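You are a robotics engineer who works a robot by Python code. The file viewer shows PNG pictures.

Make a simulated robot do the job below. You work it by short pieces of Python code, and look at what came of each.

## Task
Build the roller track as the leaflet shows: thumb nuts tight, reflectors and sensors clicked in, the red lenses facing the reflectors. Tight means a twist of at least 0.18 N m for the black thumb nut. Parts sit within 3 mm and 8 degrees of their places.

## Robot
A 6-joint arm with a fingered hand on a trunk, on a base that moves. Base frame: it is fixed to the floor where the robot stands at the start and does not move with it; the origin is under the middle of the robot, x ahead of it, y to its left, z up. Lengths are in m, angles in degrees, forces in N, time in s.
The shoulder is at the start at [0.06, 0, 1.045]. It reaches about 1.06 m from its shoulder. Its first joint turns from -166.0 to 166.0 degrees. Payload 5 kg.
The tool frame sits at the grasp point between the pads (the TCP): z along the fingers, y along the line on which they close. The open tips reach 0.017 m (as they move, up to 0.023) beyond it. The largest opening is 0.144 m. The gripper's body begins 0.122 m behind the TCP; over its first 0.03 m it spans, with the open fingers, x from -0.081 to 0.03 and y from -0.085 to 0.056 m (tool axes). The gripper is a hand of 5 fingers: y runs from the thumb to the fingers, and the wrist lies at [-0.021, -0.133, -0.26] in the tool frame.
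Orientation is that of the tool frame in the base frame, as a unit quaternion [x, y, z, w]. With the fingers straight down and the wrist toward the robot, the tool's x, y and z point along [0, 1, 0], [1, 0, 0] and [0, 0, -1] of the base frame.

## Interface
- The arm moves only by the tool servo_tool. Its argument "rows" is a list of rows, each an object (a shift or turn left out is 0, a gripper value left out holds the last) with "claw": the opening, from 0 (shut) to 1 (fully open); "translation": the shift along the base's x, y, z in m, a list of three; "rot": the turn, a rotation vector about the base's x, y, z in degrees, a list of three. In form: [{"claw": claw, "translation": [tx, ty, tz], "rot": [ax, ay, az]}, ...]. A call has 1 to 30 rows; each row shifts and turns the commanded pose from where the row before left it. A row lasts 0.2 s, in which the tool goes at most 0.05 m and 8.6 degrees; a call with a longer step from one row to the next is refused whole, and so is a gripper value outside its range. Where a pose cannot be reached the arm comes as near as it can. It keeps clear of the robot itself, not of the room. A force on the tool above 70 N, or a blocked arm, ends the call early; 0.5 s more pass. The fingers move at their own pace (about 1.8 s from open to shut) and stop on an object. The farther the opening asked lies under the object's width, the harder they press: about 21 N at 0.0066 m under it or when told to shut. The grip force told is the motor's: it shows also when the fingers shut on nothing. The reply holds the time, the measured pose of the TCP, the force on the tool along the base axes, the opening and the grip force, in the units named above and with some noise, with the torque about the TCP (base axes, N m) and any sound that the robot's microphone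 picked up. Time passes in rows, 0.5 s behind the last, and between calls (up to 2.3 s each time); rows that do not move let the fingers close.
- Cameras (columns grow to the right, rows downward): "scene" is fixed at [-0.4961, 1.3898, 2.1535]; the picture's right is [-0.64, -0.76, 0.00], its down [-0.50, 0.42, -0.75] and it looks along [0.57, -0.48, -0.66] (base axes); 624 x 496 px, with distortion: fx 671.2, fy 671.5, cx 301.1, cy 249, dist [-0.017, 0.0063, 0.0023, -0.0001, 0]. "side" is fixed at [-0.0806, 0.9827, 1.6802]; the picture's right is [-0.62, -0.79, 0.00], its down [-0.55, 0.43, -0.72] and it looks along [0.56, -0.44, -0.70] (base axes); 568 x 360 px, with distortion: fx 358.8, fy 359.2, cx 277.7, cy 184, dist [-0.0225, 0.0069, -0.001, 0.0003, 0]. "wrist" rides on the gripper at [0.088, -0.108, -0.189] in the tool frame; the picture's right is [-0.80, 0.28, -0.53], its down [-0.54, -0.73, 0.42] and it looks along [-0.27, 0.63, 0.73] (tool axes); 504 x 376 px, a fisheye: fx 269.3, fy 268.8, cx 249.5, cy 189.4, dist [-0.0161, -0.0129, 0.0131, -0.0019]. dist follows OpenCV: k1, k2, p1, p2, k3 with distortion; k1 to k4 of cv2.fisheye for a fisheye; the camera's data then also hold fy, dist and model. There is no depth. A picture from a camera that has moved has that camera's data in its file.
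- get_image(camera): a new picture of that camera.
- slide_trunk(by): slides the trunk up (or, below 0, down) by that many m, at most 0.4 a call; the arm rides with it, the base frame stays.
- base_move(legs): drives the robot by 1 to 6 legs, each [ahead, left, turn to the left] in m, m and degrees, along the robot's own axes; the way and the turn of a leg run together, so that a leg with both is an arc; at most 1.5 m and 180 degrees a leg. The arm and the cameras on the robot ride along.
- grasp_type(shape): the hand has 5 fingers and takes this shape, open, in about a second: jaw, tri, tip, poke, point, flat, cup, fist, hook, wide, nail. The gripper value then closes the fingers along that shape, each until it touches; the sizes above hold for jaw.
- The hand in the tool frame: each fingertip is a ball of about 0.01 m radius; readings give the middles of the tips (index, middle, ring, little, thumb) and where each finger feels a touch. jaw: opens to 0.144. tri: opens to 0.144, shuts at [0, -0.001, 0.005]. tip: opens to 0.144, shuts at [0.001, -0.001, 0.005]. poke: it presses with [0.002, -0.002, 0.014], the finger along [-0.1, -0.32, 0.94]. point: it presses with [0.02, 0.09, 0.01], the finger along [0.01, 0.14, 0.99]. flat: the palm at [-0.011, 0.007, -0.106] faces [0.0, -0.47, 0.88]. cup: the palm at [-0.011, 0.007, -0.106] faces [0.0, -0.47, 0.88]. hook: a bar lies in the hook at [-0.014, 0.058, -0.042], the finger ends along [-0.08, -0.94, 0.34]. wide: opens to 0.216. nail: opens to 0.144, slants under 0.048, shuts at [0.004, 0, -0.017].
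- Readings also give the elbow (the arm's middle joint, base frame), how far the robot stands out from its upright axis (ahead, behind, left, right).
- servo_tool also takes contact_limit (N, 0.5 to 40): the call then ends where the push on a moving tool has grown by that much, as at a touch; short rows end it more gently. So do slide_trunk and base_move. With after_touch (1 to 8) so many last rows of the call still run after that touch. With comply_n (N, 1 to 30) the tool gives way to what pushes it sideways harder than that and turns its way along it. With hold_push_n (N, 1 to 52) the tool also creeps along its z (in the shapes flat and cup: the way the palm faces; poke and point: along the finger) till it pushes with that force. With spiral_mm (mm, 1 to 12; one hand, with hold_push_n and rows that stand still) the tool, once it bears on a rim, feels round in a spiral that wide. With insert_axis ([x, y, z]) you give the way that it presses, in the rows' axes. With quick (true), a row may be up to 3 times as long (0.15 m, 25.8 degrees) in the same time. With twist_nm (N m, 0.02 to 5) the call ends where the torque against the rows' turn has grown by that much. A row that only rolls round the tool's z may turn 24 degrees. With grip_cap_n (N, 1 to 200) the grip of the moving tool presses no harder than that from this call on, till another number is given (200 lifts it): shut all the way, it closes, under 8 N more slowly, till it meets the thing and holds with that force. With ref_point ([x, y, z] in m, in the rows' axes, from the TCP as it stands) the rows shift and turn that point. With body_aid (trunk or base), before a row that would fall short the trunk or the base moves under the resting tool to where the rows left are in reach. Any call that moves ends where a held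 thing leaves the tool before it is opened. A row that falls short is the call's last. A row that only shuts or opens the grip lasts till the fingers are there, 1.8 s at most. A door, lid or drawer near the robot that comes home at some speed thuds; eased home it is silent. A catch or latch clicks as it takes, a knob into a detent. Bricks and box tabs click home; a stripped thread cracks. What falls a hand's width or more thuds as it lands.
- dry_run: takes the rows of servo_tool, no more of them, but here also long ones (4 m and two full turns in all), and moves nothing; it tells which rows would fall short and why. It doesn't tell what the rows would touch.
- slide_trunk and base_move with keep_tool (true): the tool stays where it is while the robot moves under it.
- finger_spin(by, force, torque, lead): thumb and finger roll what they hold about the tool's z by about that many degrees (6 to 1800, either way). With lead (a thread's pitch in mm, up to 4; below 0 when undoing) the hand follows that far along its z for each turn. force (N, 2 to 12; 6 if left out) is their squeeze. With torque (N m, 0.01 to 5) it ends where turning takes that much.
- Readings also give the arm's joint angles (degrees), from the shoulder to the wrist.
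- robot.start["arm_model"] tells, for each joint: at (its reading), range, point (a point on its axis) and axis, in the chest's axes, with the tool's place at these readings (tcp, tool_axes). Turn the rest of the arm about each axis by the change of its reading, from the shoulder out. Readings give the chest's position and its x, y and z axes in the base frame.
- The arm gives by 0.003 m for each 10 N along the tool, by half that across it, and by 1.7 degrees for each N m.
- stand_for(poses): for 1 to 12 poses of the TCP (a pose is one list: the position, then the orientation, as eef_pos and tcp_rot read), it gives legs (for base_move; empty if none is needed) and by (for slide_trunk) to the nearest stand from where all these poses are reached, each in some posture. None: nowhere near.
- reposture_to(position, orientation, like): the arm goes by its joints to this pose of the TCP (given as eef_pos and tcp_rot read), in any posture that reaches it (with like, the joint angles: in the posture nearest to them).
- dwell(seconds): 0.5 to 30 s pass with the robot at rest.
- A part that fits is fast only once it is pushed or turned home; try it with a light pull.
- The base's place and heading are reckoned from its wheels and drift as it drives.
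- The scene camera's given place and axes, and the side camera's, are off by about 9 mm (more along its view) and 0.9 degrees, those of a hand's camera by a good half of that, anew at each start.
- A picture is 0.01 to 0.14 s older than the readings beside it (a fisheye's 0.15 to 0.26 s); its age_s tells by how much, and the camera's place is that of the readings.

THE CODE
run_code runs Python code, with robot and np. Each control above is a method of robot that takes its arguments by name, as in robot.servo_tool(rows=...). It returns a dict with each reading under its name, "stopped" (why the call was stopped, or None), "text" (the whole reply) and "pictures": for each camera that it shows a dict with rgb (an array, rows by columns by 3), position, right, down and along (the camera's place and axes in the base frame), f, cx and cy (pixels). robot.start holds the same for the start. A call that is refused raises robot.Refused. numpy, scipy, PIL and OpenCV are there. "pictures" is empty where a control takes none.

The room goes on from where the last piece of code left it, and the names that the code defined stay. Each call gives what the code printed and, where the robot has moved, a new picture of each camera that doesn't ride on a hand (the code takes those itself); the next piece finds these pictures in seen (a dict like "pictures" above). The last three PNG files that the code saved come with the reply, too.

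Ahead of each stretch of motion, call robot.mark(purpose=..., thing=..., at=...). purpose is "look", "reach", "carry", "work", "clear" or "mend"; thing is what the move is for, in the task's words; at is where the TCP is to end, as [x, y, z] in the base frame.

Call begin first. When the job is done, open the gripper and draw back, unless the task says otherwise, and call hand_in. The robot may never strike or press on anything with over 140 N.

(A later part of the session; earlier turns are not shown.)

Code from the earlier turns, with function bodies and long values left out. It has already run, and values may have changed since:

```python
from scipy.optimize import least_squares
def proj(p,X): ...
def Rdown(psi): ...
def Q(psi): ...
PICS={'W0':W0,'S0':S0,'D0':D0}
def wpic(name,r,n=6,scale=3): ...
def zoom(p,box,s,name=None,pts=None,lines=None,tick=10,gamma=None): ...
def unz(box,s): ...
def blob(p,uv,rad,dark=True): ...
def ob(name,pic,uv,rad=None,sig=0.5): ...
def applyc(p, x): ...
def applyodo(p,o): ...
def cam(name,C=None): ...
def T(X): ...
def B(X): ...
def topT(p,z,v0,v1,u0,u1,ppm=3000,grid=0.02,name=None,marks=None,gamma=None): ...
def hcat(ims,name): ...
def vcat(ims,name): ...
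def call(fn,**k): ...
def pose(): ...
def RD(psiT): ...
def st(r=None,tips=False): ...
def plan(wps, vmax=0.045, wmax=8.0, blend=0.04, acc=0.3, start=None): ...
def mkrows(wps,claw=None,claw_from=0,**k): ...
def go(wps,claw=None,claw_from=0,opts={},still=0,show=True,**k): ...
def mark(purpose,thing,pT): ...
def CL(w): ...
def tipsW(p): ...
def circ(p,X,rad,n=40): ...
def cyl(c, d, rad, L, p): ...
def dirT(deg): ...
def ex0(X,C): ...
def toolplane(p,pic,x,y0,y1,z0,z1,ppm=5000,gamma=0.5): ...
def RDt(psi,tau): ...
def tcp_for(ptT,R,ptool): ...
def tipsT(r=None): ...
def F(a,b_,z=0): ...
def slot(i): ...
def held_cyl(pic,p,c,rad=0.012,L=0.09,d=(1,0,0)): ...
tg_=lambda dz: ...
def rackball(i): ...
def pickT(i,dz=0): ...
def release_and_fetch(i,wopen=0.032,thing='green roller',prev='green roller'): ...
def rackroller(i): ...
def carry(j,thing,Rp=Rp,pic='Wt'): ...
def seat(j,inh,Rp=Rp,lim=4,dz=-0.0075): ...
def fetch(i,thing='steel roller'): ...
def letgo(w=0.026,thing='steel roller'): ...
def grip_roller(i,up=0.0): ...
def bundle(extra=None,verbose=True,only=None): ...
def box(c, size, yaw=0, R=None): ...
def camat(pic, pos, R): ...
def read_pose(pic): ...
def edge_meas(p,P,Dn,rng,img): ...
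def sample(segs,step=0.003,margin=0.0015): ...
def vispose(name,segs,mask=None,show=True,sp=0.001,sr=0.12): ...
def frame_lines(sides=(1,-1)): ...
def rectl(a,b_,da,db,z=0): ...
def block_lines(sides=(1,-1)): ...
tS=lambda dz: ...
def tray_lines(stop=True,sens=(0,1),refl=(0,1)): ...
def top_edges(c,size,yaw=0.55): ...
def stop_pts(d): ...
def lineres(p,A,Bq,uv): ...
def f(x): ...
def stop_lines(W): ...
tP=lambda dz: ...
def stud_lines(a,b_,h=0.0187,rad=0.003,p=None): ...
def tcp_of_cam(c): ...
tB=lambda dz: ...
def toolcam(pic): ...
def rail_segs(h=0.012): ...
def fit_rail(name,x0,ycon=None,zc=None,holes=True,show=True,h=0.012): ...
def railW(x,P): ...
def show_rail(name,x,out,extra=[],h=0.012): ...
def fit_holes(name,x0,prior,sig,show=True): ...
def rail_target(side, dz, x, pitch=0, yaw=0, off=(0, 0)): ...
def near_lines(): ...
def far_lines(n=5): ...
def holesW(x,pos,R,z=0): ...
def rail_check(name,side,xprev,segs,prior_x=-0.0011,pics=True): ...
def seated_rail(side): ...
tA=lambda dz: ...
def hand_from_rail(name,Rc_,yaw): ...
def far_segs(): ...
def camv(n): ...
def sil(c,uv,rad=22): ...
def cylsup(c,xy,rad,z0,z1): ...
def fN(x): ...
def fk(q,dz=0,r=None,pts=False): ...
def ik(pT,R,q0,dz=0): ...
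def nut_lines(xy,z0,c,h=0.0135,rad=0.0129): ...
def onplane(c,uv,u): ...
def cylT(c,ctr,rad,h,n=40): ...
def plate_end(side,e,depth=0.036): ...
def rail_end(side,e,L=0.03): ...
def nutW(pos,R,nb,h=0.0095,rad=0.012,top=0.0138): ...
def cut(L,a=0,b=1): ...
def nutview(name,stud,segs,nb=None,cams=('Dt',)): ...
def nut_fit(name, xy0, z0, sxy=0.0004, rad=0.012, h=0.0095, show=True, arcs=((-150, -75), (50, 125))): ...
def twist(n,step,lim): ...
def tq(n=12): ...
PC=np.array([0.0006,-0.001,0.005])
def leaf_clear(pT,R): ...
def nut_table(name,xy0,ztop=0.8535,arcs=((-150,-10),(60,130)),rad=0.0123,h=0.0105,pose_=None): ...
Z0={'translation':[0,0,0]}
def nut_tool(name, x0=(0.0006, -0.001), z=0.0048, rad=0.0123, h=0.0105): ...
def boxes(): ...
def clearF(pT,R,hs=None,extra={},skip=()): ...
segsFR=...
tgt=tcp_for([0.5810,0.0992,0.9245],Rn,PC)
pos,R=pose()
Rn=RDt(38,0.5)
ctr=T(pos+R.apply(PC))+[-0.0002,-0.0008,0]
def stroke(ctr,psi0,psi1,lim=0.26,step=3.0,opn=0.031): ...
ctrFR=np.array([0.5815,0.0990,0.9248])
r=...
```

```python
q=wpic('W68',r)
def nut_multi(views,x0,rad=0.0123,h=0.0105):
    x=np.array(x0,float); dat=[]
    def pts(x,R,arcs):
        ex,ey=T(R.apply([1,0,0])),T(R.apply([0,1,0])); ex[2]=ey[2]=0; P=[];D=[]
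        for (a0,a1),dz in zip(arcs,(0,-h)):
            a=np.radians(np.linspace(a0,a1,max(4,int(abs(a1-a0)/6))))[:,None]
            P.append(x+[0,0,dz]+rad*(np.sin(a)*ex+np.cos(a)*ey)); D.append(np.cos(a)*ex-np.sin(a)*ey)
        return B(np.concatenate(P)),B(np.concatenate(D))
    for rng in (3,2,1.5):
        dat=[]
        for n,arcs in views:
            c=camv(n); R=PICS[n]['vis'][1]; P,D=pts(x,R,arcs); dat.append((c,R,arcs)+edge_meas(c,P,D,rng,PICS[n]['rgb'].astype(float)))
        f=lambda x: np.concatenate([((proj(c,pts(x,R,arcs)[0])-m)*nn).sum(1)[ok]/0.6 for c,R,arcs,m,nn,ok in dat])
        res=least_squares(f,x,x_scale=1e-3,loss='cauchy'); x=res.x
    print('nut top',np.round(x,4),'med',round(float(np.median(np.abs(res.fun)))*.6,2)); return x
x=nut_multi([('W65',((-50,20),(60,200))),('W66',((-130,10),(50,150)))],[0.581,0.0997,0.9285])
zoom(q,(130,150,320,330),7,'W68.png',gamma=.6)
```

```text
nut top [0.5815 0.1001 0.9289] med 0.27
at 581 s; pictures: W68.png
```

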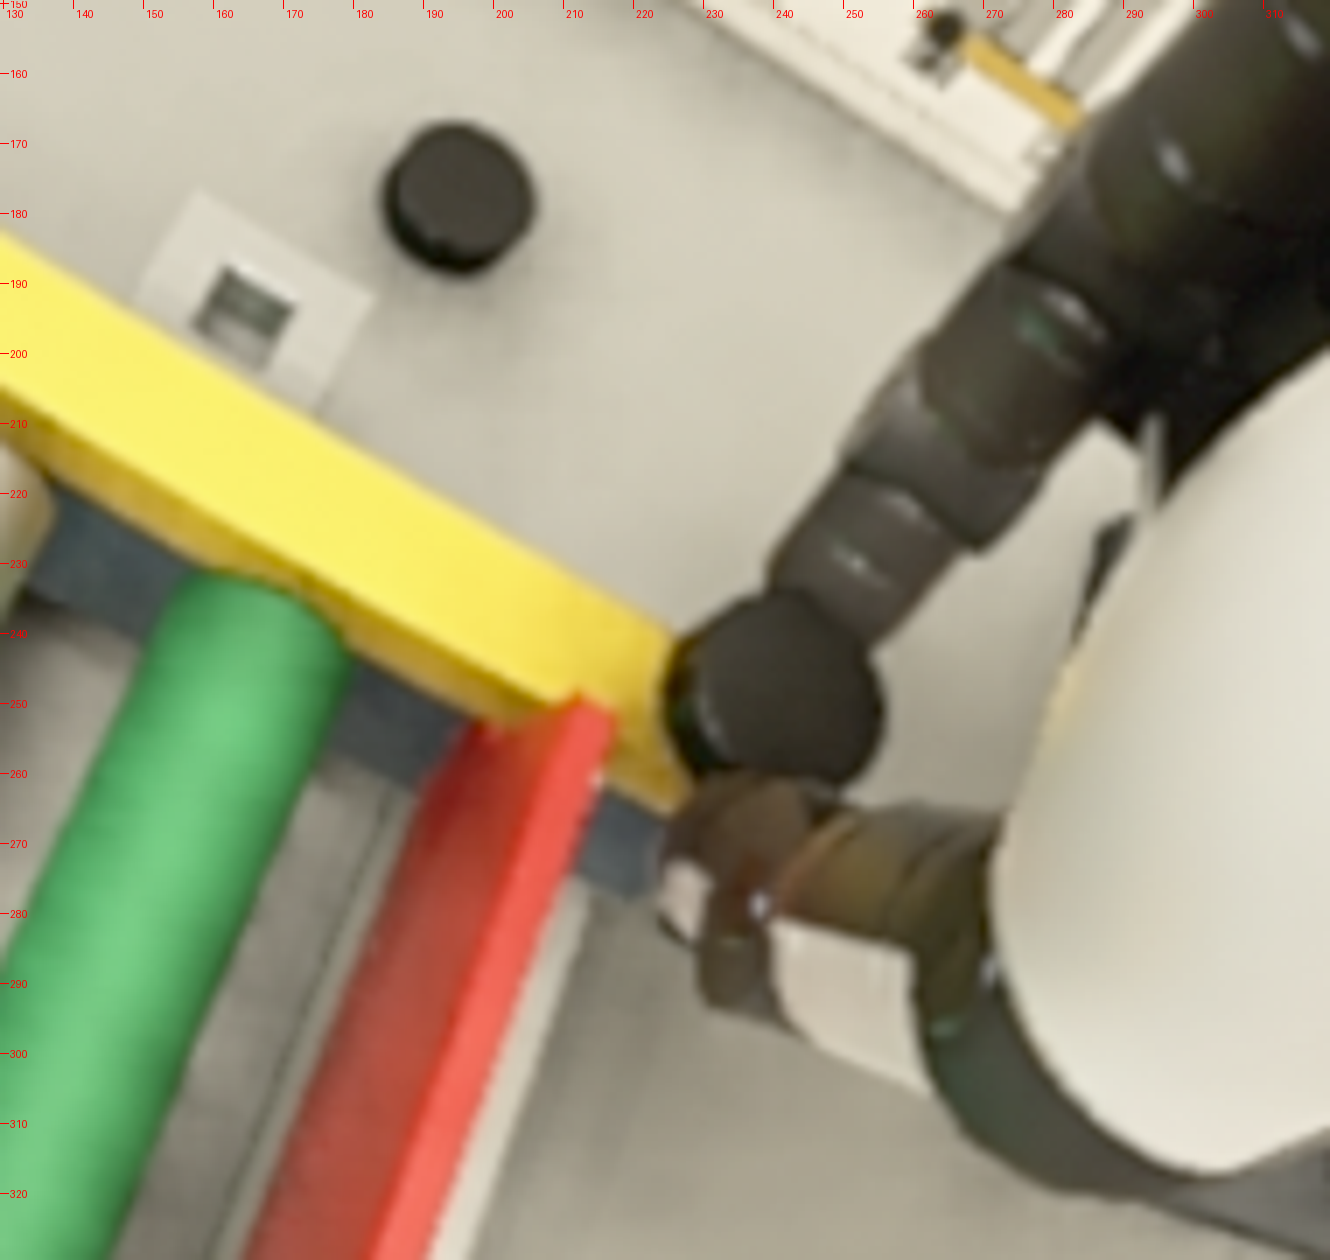

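```python
p,pos,R=vispose('W68',segsFR[1:6],sr=0.05)
r=call('servo_tool',rows=[{'claw':CL(0.030)}])
Rn=RDt(14,0.5); tgt=tcp_for([0.5813,0.1000,0.9232],Rn,PC)
r=go([(tgt,Rn)],start=(pos,R),wmax=7,acc=0.6,still=1)
q=wpic('W69',r); p,pos,R=vispose('W69',segsFR,sr=0.05)
print('nut in tool',np.round(R.inv().apply(B([0.5815,0.1001,0.928])-pos)*1000,1)); nut_tool('W69',z=0.0003)
```

```text
W68 n 71 med 0.07 shift mm [0.77 0.9  0.98] deg [0.   0.   1.73] TCP [0.5814 0.096  0.9302]
t 584.9 T [0.5828 0.1023 0.9282] psi 12.33 zax [ 0.81 -0.18] F [-0.7  0.5 -0.6] M [0.013 0.048 0.   ] w 0.0295 gf 0.1 stop None
    | touch: [-, -, -, -, [0.0002, -0.0168, 0.0042]]
    | joints allow a turn about the tool's z of: [30.0, -80.0]
W69 n 33 med 0.3 shift mm [ 2.35 -0.49  0.42] deg [ 0.01 -0.   -0.01] TCP [0.585  0.1013 0.9279]
nut in tool [-0.5 -3.7 -0.1]
W69 nut axis in tool mm [-1.61 -2.16] n 28 med 0.27
at 585 s; pictures: scene, side, W69.png
```

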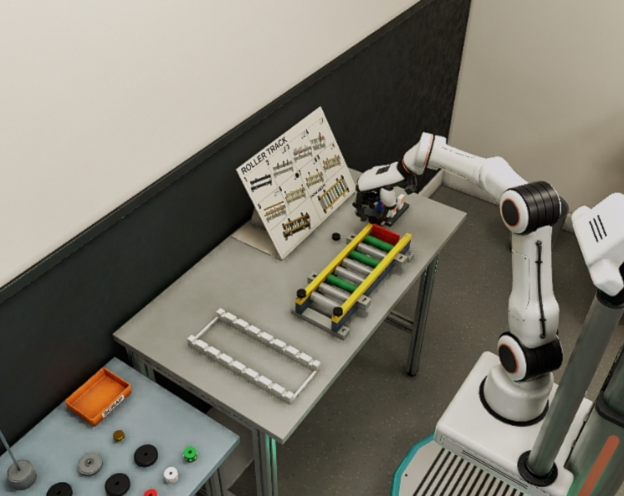

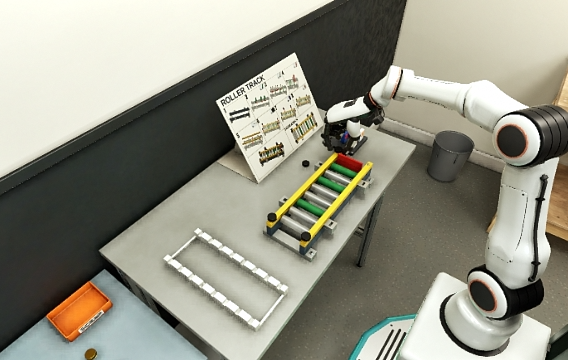

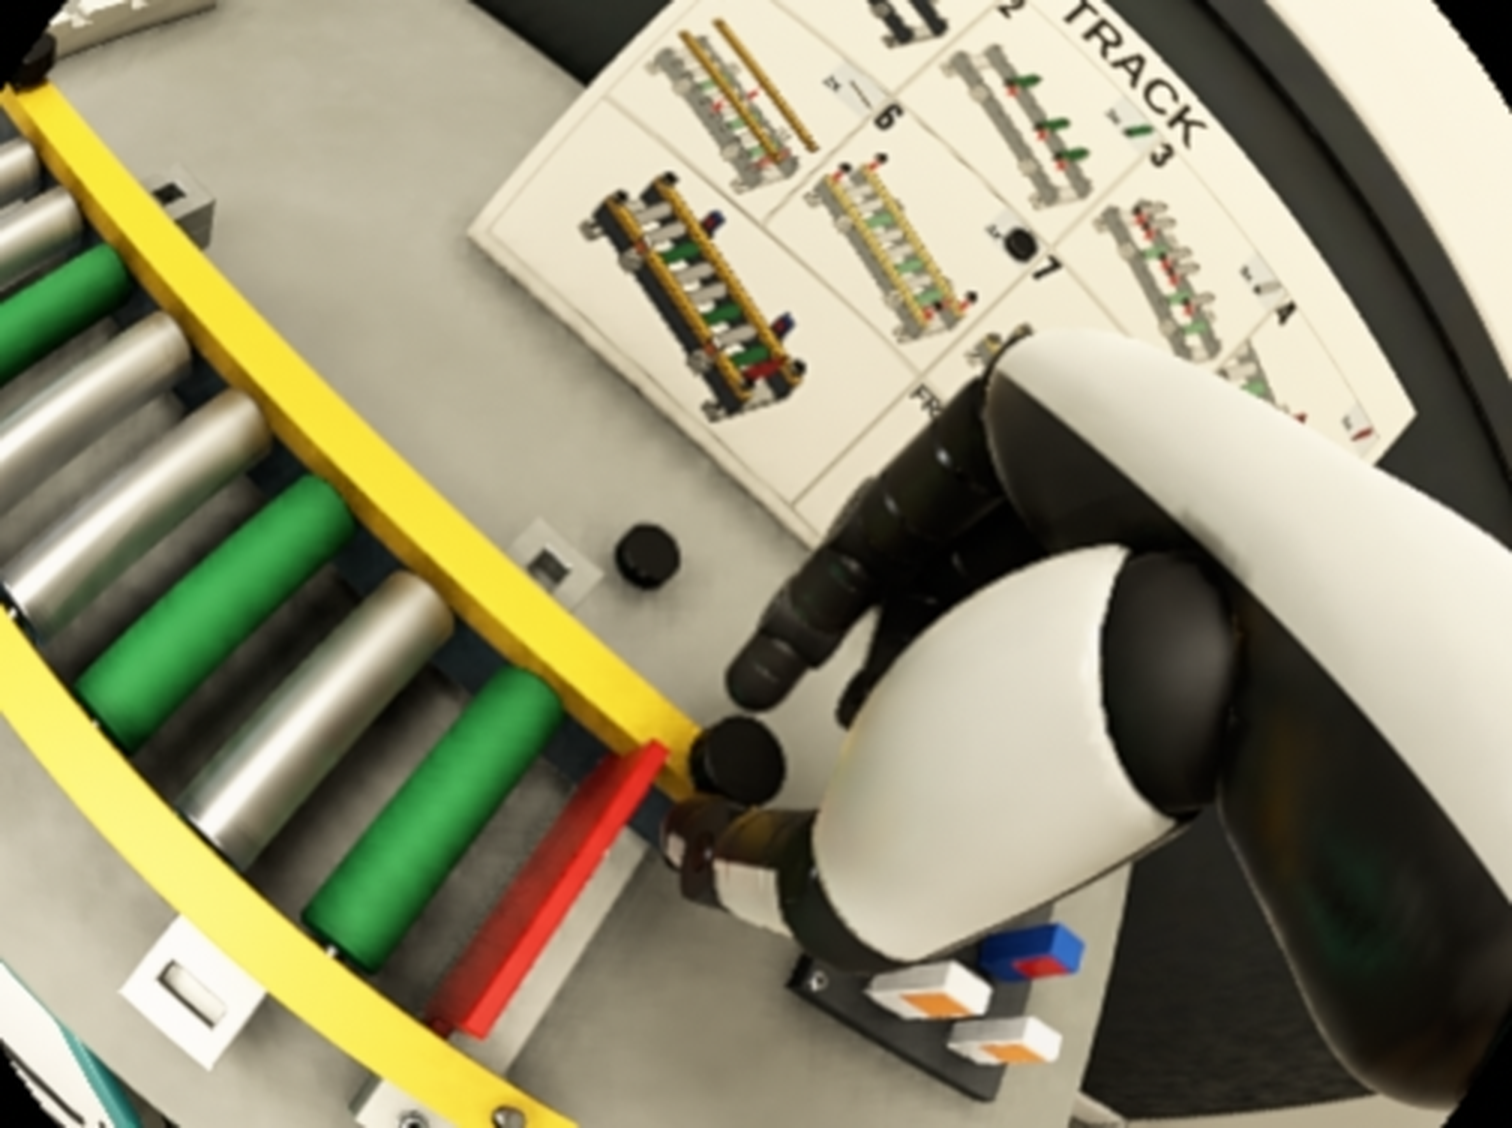

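```python
def nut_xz(name,y,rad=0.0123,h=0.0105):
    pic=PICS[name]; c=toolcam(pic); img=pic['rgb'].astype(float)
    def pts(x):
        P=[];D=[]
        for (a0,a1),dz in zip(((-120,-45),(45,130)),(0,h)):
            a=np.radians(np.linspace(a0,a1,16))
            P.append(np.c_[x[0]+rad*np.sin(a),y+rad*np.cos(a),np.full(16,x[1]+dz)]); D.append(np.c_[np.cos(a),-np.sin(a),0*a])
        return np.concatenate(P),np.concatenate(D)
    x=np.array([0.0006,0.001])
    for rng in (4,3,2,1.5):
        P,D=pts(x); m,n,ok=edge_meas(c,P,D,rng,img)
        res=least_squares(lambda x: ((proj(c,pts(x)[0])-m)*n).sum(1)[ok]/0.6,x,x_scale=1e-3,loss='cauchy'); x=res.x
    z=T(read_pose(pic)[0])[2]
    print(name,'x,z mm',np.round(x*1000,2),'top world',round(z-x[1],4),'n',ok.sum(),'med',round(float(np.median(np.abs(res.fun)))*.6,2)); return x
for n,y in (('W46',-0.0013),('W47',-0.0013),('W55',-0.0016),('W63',-0.0015),('W50',0.0002),('W56',-0.0016),('W64',-0.002),('W58',-0.0013),('W59',-0.0009),('W68',-0.002),('W69',-0.0045)): nut_xz(n,y)
```

```text
W46 x,z mm [0.2 3.4] top world 0.8547 n 32 med 0.18
W47 x,z mm [0.55 3.66] top world 0.8693 n 32 med 0.19
W55 x,z mm [2.05 2.1 ] top world 0.9421 n 31 med 0.21
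W63 x,z mm [0.7  2.33] top world 0.9428 n 32 med 0.18
W50 x,z mm [0.29 3.23] top world 0.9335 n 32 med 0.18
W56 x,z mm [1.35 1.32] top world 0.9341 n 31 med 0.24
W64 x,z mm [0.63 1.49] top world 0.9347 n 32 med 0.14
W58 x,z mm [ 1.4  -1.23] top world 0.9293 n 28 med 0.18
W59 x,z mm [ 0.9  -0.08] top world 0.9288 n 28 med 0.31
W68 x,z mm [ 4.7  -1.08] top world 0.9303 n 32 med 0.17
W69 x,z mm [ 0.19 -3.71] top world 0.9312 n 32 med 0.15
at 585 s; pictures: none, as the robot has not moved
```

```python
pos,R=pose(); d=R.apply([0,-0.0027,0]); d[2]=0
r=call('servo_tool',rows=[{'translation':d.tolist()},Z0]); st(r,tips=True)
r=call('finger_spin',by=500,force=9); st(r,tips=True)
q=wpic('W70',r); nut_tool('W70',z=-0.002)
zoom(q,(190,200,300,310),9,'W70.png',gamma=.6)
```

```text
t 585.4 T [0.5807 0.1018 0.9277] psi 12.23 zax [ 0.73 -0.1 ] F [ 0.4 -0.4 -0.1] M [-0.017 -0.026 -0.01 ] w 0.0295 gf 0.0 stop None
    | joints allow a turn about the tool's z of: [30.0, -80.0]
    tips [[0.0, 0.0258, 0.0058], [-0.0126, -0.0051, -0.067], [-0.0347, -0.0098, -0.0778], [-0.0517, -0.0116, -0.088], [-0.0002, -0.0268, 0.004]] q [33.4, 13.9, 0.0, 95.9, 21.3, 55.9, -80.3]
t 592.7 T [0.5807 0.1019 0.9277] psi 12.23 zax [ 0.73 -0.1 ] F [-0.1  0.5  0.4] M [-0.044 -0.009 -0.03 ] w 0.0237 gf 0.0 stop it turns too hard, or the strokes slip, at about 0.24 N m
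    | mean force: [0.32, -0.2, 0.25]
    | fingers rolled: 74.0
    | strokes: 2
    | stopped: it turns too hard, or the strokes slip, at about 0.24 N m
    tips [[-0.0004, 0.0237, 0.0057], [-0.0116, -0.0044, -0.0722], [-0.0357, -0.0079, -0.0838], [-0.0522, -0.01, -0.0925], [0.0012, -0.0273, 0.0052]] q [33.4, 13.9, 0.0, 95.9, 21.3, 55.9, -80.2]
W70 nut axis in tool mm [-0.78 -1.94] n 28 med 0.14
at 593 s; pictures: scene, side, W70.png
```

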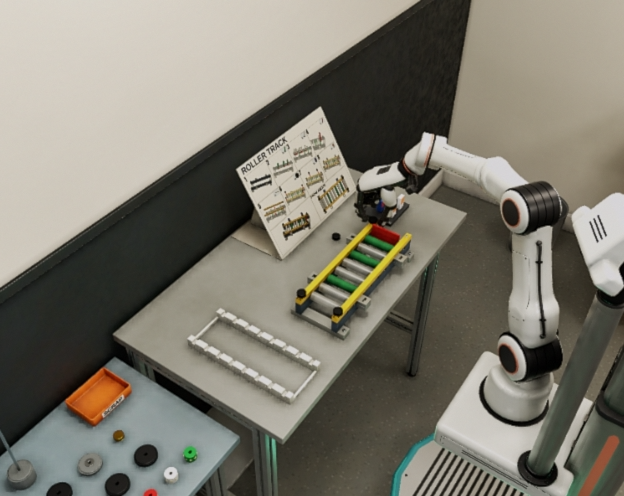

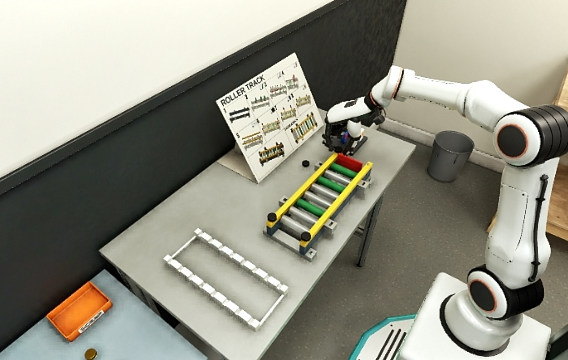

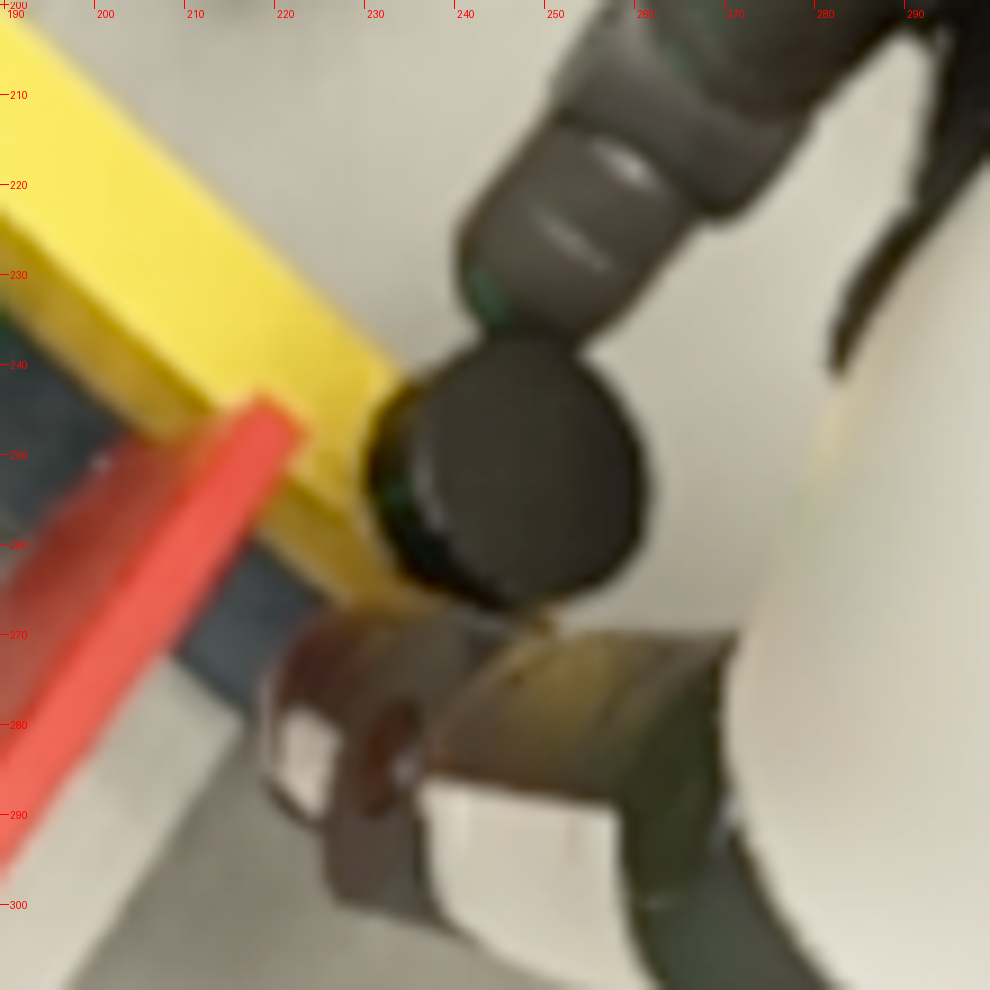

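```python
r=call('servo_tool',rows=[{'claw':0.0},Z0],grip_cap_n=7); st(r,tips=True)
q=wpic('W71',r); tch=r['touch']; print(tch)
try: nut_xz('W71',(tch[0][1]+tch[4][1])/2)
except Exception as ex: print(ex)
r=call('finger_spin',by=500,force=7); st(r,tips=True)
q=wpic('W72',r); nut_tool('W72',z=-0.002)
zoom(q,(190,200,300,310),9,'W72.png',gamma=.6)
```

```text
t 594.0 T [0.5807 0.1019 0.9274] psi 12.23 zax [ 0.73 -0.1 ] F [-1.3  0.9  0. ] M [-0.01   0.003  0.01 ] w 0.0224 gf 7.0 stop None
    | mean force: [-0.37, 0.15, 0.27]
    | touch: [[-0.0011, 0.011, 0.0047], -, -, -, [-0.0011, -0.0146, 0.0037]]
    | joints allow a turn about the tool's z of: [30.0, -80.0]
    tips [[0.0006, 0.0177, 0.0063], [-0.0116, -0.0048, -0.0782], [-0.0338, -0.0084, -0.0881], [-0.0503, -0.0101, -0.0959], [-0.0003, -0.0236, 0.0036]] q [33.4, 13.8, 0.0, 96.0, 21.4, 55.9, -80.3]
[[-0.0011, 0.011, 0.0047], None, None, None, [-0.0011, -0.0146, 0.0037]]
W71 x,z mm [-0.57 -2.07] top world 0.9292 n 32 med 0.13
t 599.0 T [0.5807 0.1019 0.9277] psi 12.23 zax [ 0.73 -0.1 ] F [-0.9 -0.1  1.1] M [ 0.034  0.012 -0.01 ] w 0.0328 gf 0.1 stop it turns too hard, or the strokes slip, at about 0.20 N m
    | fingers rolled: 64.0
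    | strokes: 2
    | stopped: it turns too hard, or the strokes slip, at about 0.20 N m
    tips [[0.0014, 0.0232, 0.0051], [-0.012, -0.0039, -0.0668], [-0.0347, -0.0093, -0.0783], [-0.0508, -0.0109, -0.0878], [0.0001, -0.0279, 0.0027]] q [33.4, 13.9, 0.0, 95.9, 21.3, 55.9, -80.2]
W72 nut axis in tool mm [-0.64 -1.81] n 28 med 0.12
at 599 s; pictures: scene, side, W71.png, W72.png
```

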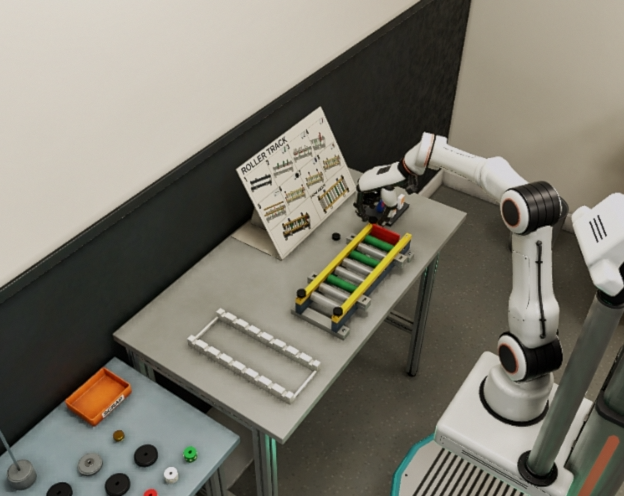

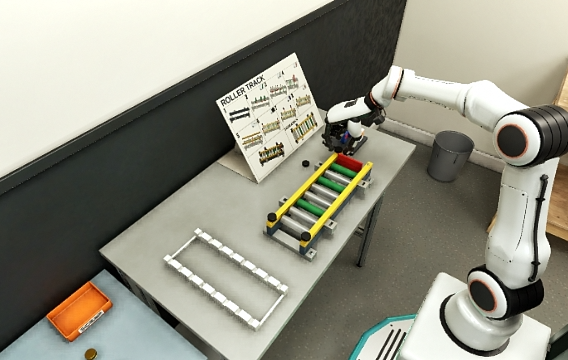

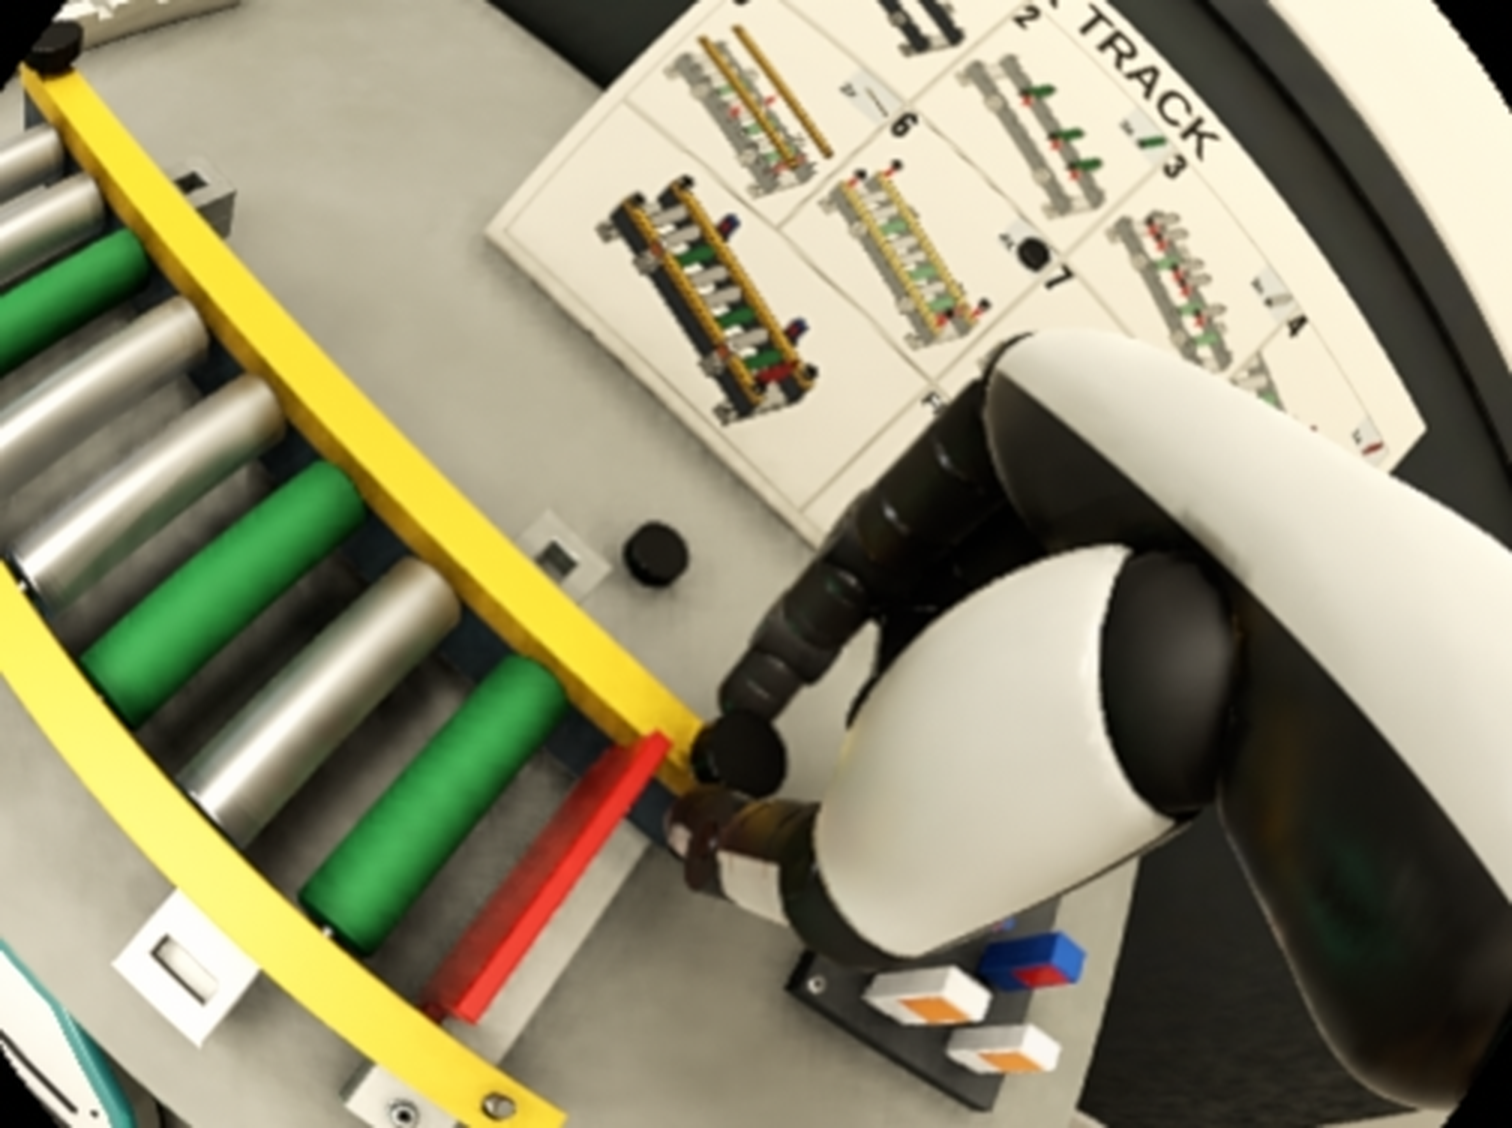

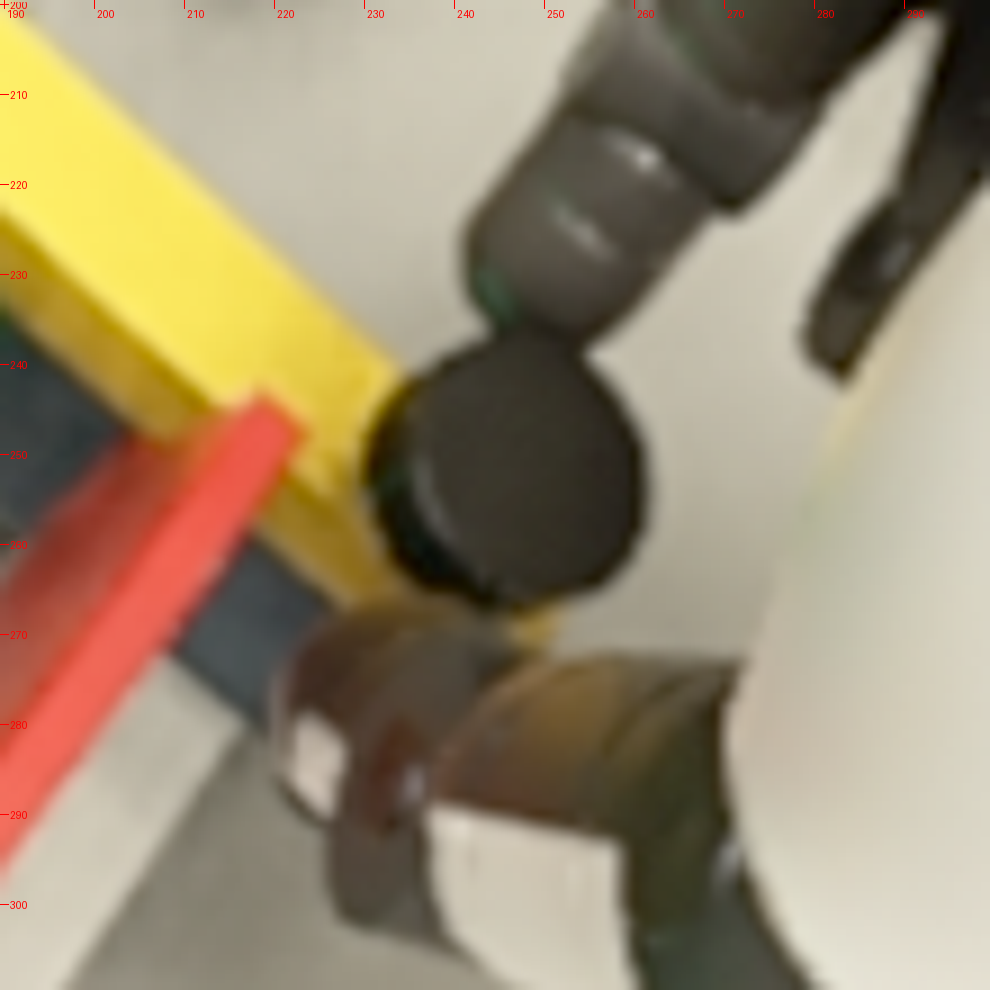

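```python
r=call('servo_tool',rows=[{'claw':0.0},Z0,Z0],grip_cap_n=21); st(r,tips=True)
pos,R=pose()
r=call('servo_tool',rows=[{'rot':[0,0,-2]}]*9,twist_nm=0.26,ref_point=R.apply([-0.0005,-0.0018,0.005]).tolist()); st(r,tips=True)
q=wpic('W73',r); zoom(q,(190,200,300,310),9,'W73.png',gamma=.6)
```

```text
t 600.7 T [0.5804 0.1018 0.9274] psi 12.23 zax [ 0.73 -0.1 ] F [-2.  -0.1  0.8] M [ 0.008  0.029 -0.01 ] w 0.0197 gf 20.9 stop None
    | mean force: [-0.58, 0.05, 0.06]
    | touch: [[0.0002, 0.0113, 0.0049], -, -, -, [0.0005, -0.0144, 0.0047]]
    | joints allow a turn about the tool's z of: [30.0, -80.0]
    tips [[0.0008, 0.0177, 0.0054], [-0.0128, -0.0044, -0.0788], [-0.0353, -0.01, -0.0906], [-0.0511, -0.009, -0.0981], [-0.0001, -0.023, 0.004]] q [33.5, 13.8, 0.0, 96.0, 21.3, 55.9, -80.3]
t 602.9 T [0.58   0.1022 0.9275] psi -5.67 zax [ 0.8  -0.15] F [-0.4  3.3  0. ] M [ 0.019 -0.005  0.17 ] w 0.0185 gf 21.2 stop None
    | touch: [[0.0001, 0.0118, 0.0061], -, -, -, [-0.0035, -0.0126, 0.0041]]
    | joints allow a turn about the tool's z of: [10.0, -90.0]
    tips [[0.0021, 0.018, 0.0052], [-0.0121, -0.0033, -0.0842], [-0.0357, -0.0052, -0.0934], [-0.0532, -0.0065, -0.0996], [-0.0026, -0.0202, 0.0034]] q [30.0, 9.2, 0.0, 102.0, 14.7, 42.2, -52.0]
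at 603 s; pictures: scene, side, W73.png
```

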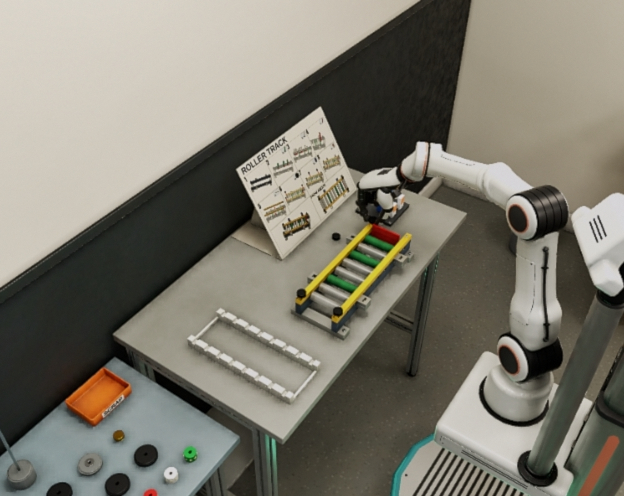

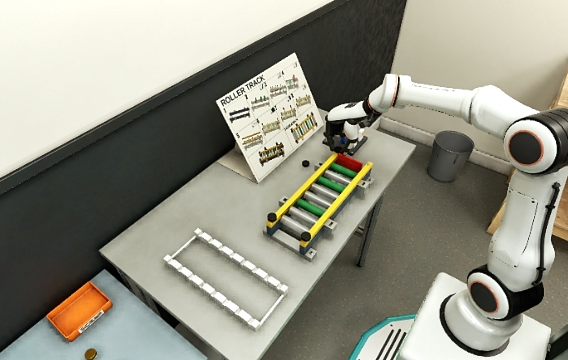

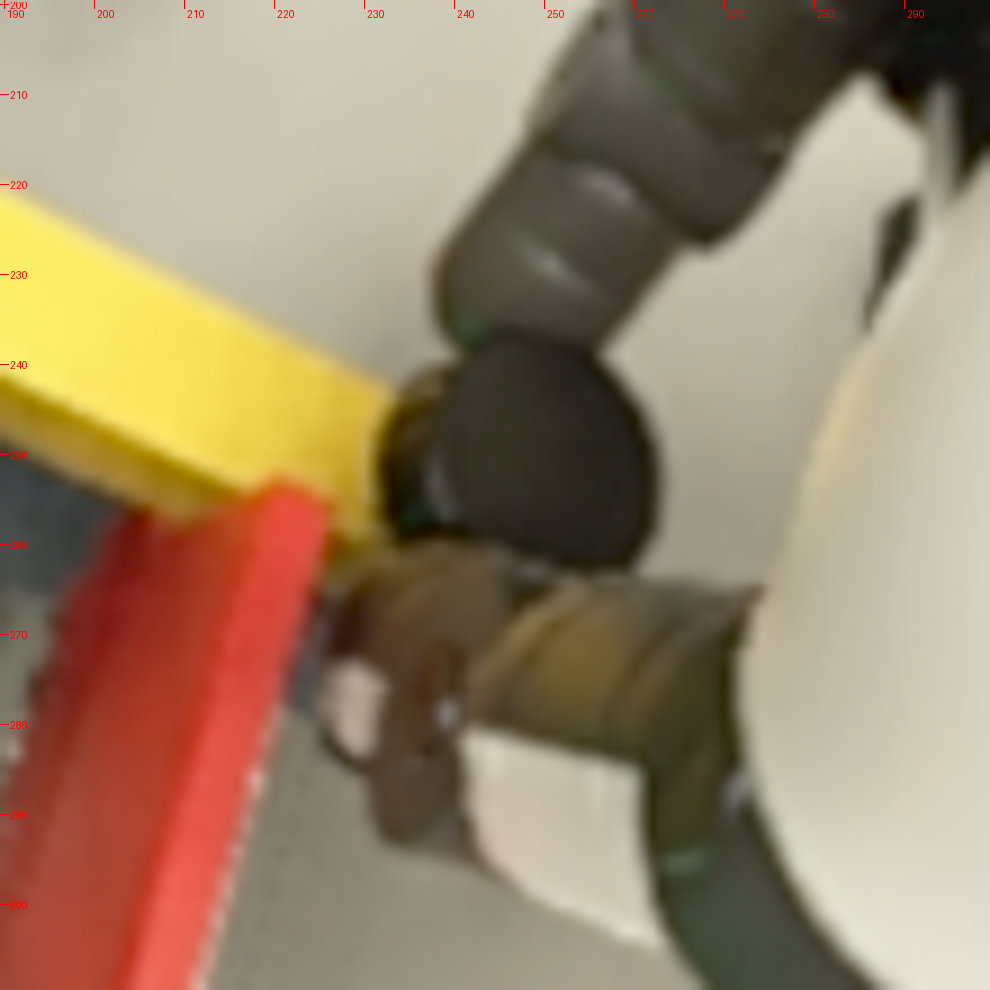

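```python
r=call('servo_tool',rows=[{'claw':CL(0.033)}])
pos,R=pose()
r=call('servo_tool',rows=[{'rot':[0,0,a]} for a in (4,7,7,7,7,4)],ref_point=R.apply([-0.0005,-0.0012,0.005]).tolist())
r=call('servo_tool',rows=[{'claw':0.0},Z0,Z0],grip_cap_n=21); st(r,tips=True)
pos,R=pose(); tch=r['touch']; c_=(np.array(tch[0])+tch[4])/2
r=call('servo_tool',rows=[{'rot':[0,0,-2]}]*17,twist_nm=0.27,ref_point=R.apply(c_).tolist()); st(r,tips=True)
r=call('servo_tool',rows=[Z0]); st(r)
```

```text
t 607.7 T [0.5802 0.1022 0.9281] psi 30.48 zax [0.6  0.41] F [-1.5  2.7 -0.1] M [-0.004  0.022  0.02 ] w 0.0178 gf 21.0 stop None
    | mean force: [-0.76, 0.86, 0.1]
    | touch: [[-0.0018, 0.0119, 0.0058], -, -, -, [-0.0021, -0.0143, 0.0043]]
    | joints allow a turn about the tool's z of: [190.0, -60.0]
    tips [[0.0012, 0.0182, 0.0057], [-0.0116, -0.0045, -0.0795], [-0.0354, -0.0084, -0.0899], [-0.0521, -0.0081, -0.098], [-0.0001, -0.0222, 0.0044]] q [35.5, 20.0, 0.0, 87.5, 19.3, 72.7, -102.3]
t 613.0 T [0.5803 0.1029 0.9277] psi -3.39 zax [0.83 0.03] F [-0.9  3.3  0.3] M [0.032 0.002 0.12 ] w 0.0189 gf 21.0 stop None
    | touch: [[-0.0001, 0.0096, 0.0054], -, -, -, [0.0037, -0.0128, 0.0046]]
    | joints allow a turn about the tool's z of: [150.0, -90.0]
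    tips [[0.0015, 0.0164, 0.0053], [-0.012, -0.0034, -0.0836], [-0.0357, -0.0059, -0.0938], [-0.052, -0.0084, -0.0994], [0.0057, -0.0206, 0.0041]] q [30.4, 9.7, 0.0, 101.4, 16.3, 43.7, -56.0]
t 613.3 T [0.5804 0.1031 0.9277] psi -3.39 zax [0.83 0.03] F [-0.9  3.6 -0.1] M [ 0.055 -0.025  0.11 ] w 0.0189 gf 21.2 stop None
    | mean force: [-1.91, 3.22, 0.09]
    | touch: [[0.0004, 0.0101, 0.0055], -, -, -, [0.0042, -0.0128, 0.0045]]
    | joints allow a turn about the tool's z of: [150.0, -90.0]
at 613 s; pictures: scene, side
```

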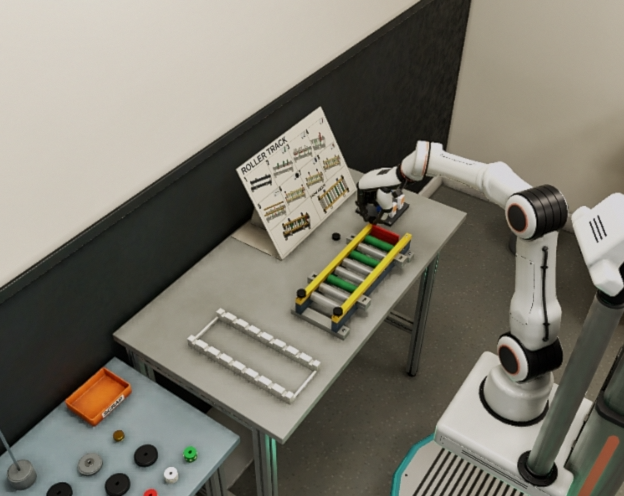

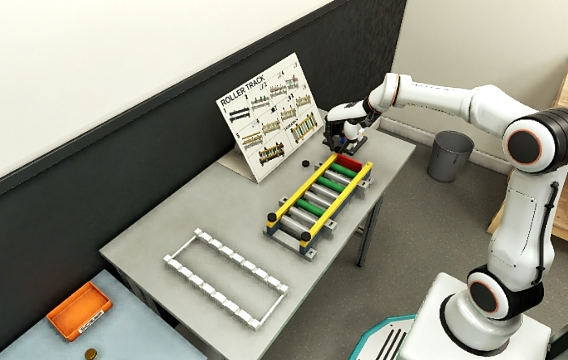

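```python
q=wpic('W74',r); 
hcat([zoom(PICS['W73'],(195,205,285,305),8,gamma=.6),zoom(q,(195,205,285,305),8,gamma=.6)],'W74.png')
print(r['fingertips']); nut_tool('W74',z=-0.0015,x0=(-0.002,-0.001)); nut_tool('W73',z=-0.0015,x0=(-0.002,-0.001))
```

```text
[[0.0015, 0.0164, 0.0053], [-0.012, -0.0034, -0.0836], [-0.0357, -0.0059, -0.0938], [-0.052, -0.0084, -0.0994], [0.0057, -0.0206, 0.0041]]
W74 nut axis in tool mm [-3.17 -1.3 ] n 22 med 0.1
W73 nut axis in tool mm [-1.87 -0.73] n 28 med 0.18
at 613 s; pictures: W74.png
```

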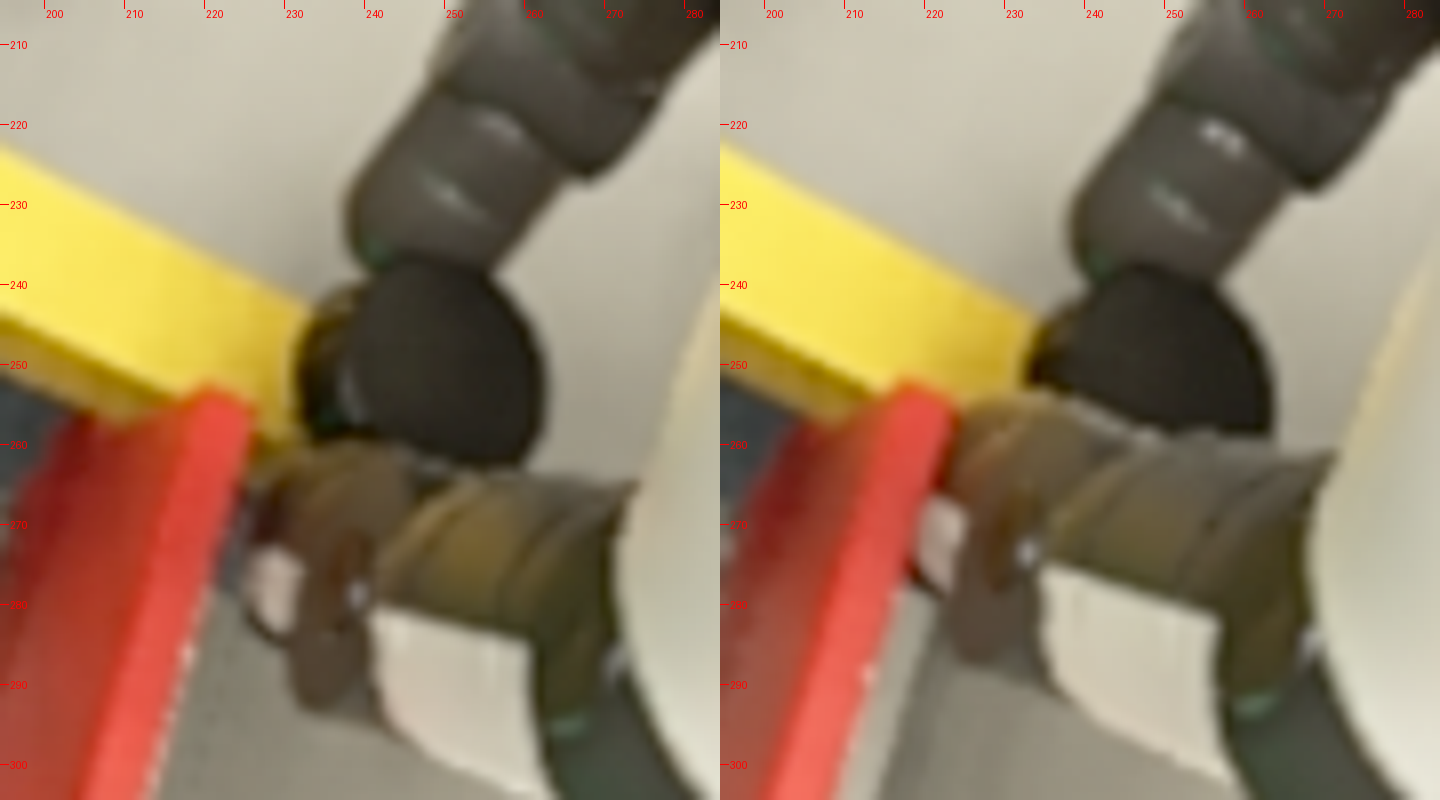

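```python
r=call('servo_tool',rows=[{'claw':CL(0.033)}])
pos,R=pose(); d=R.apply([-0.003,0,0]); d[2]=0
rows=[{'rot':[0,0,a],'translation':(d/6).tolist()} for a in (4,7,8,8,7,4)]+[Z0]
r=call('servo_tool',rows=rows,ref_point=R.apply([0.0003,-0.0012,0.005]).tolist()); st(r,tips=True)
q=wpic('W75',r); nut_tool('W75',z=-0.0015,x0=(0,-0.001))
zoom(q,(190,200,300,310),9,'W75.png',gamma=.6)
```

```text
t 616.4 T [0.5802 0.0988 0.927 ] psi 34.25 zax [0.57 0.01] F [-0.6 -0.5  0.3] M [-0.017 -0.026  0.01 ] w 0.0334 gf 0.1 stop None
    | joints allow a turn about the tool's z of: [190.0, -50.0]
    tips [[0.0007, 0.0265, 0.0055], [-0.0117, -0.0057, -0.0673], [-0.0343, -0.0098, -0.078], [-0.0514, -0.0126, -0.0883], [-0.0002, -0.0276, 0.0049]] q [35.8, 21.7, 0.0, 85.3, 18.1, 75.9, -106.7]
W75 nut axis in tool mm [ 2.22 -1.04] n 28 med 0.13
at 616 s; pictures: scene, side, W75.png
```

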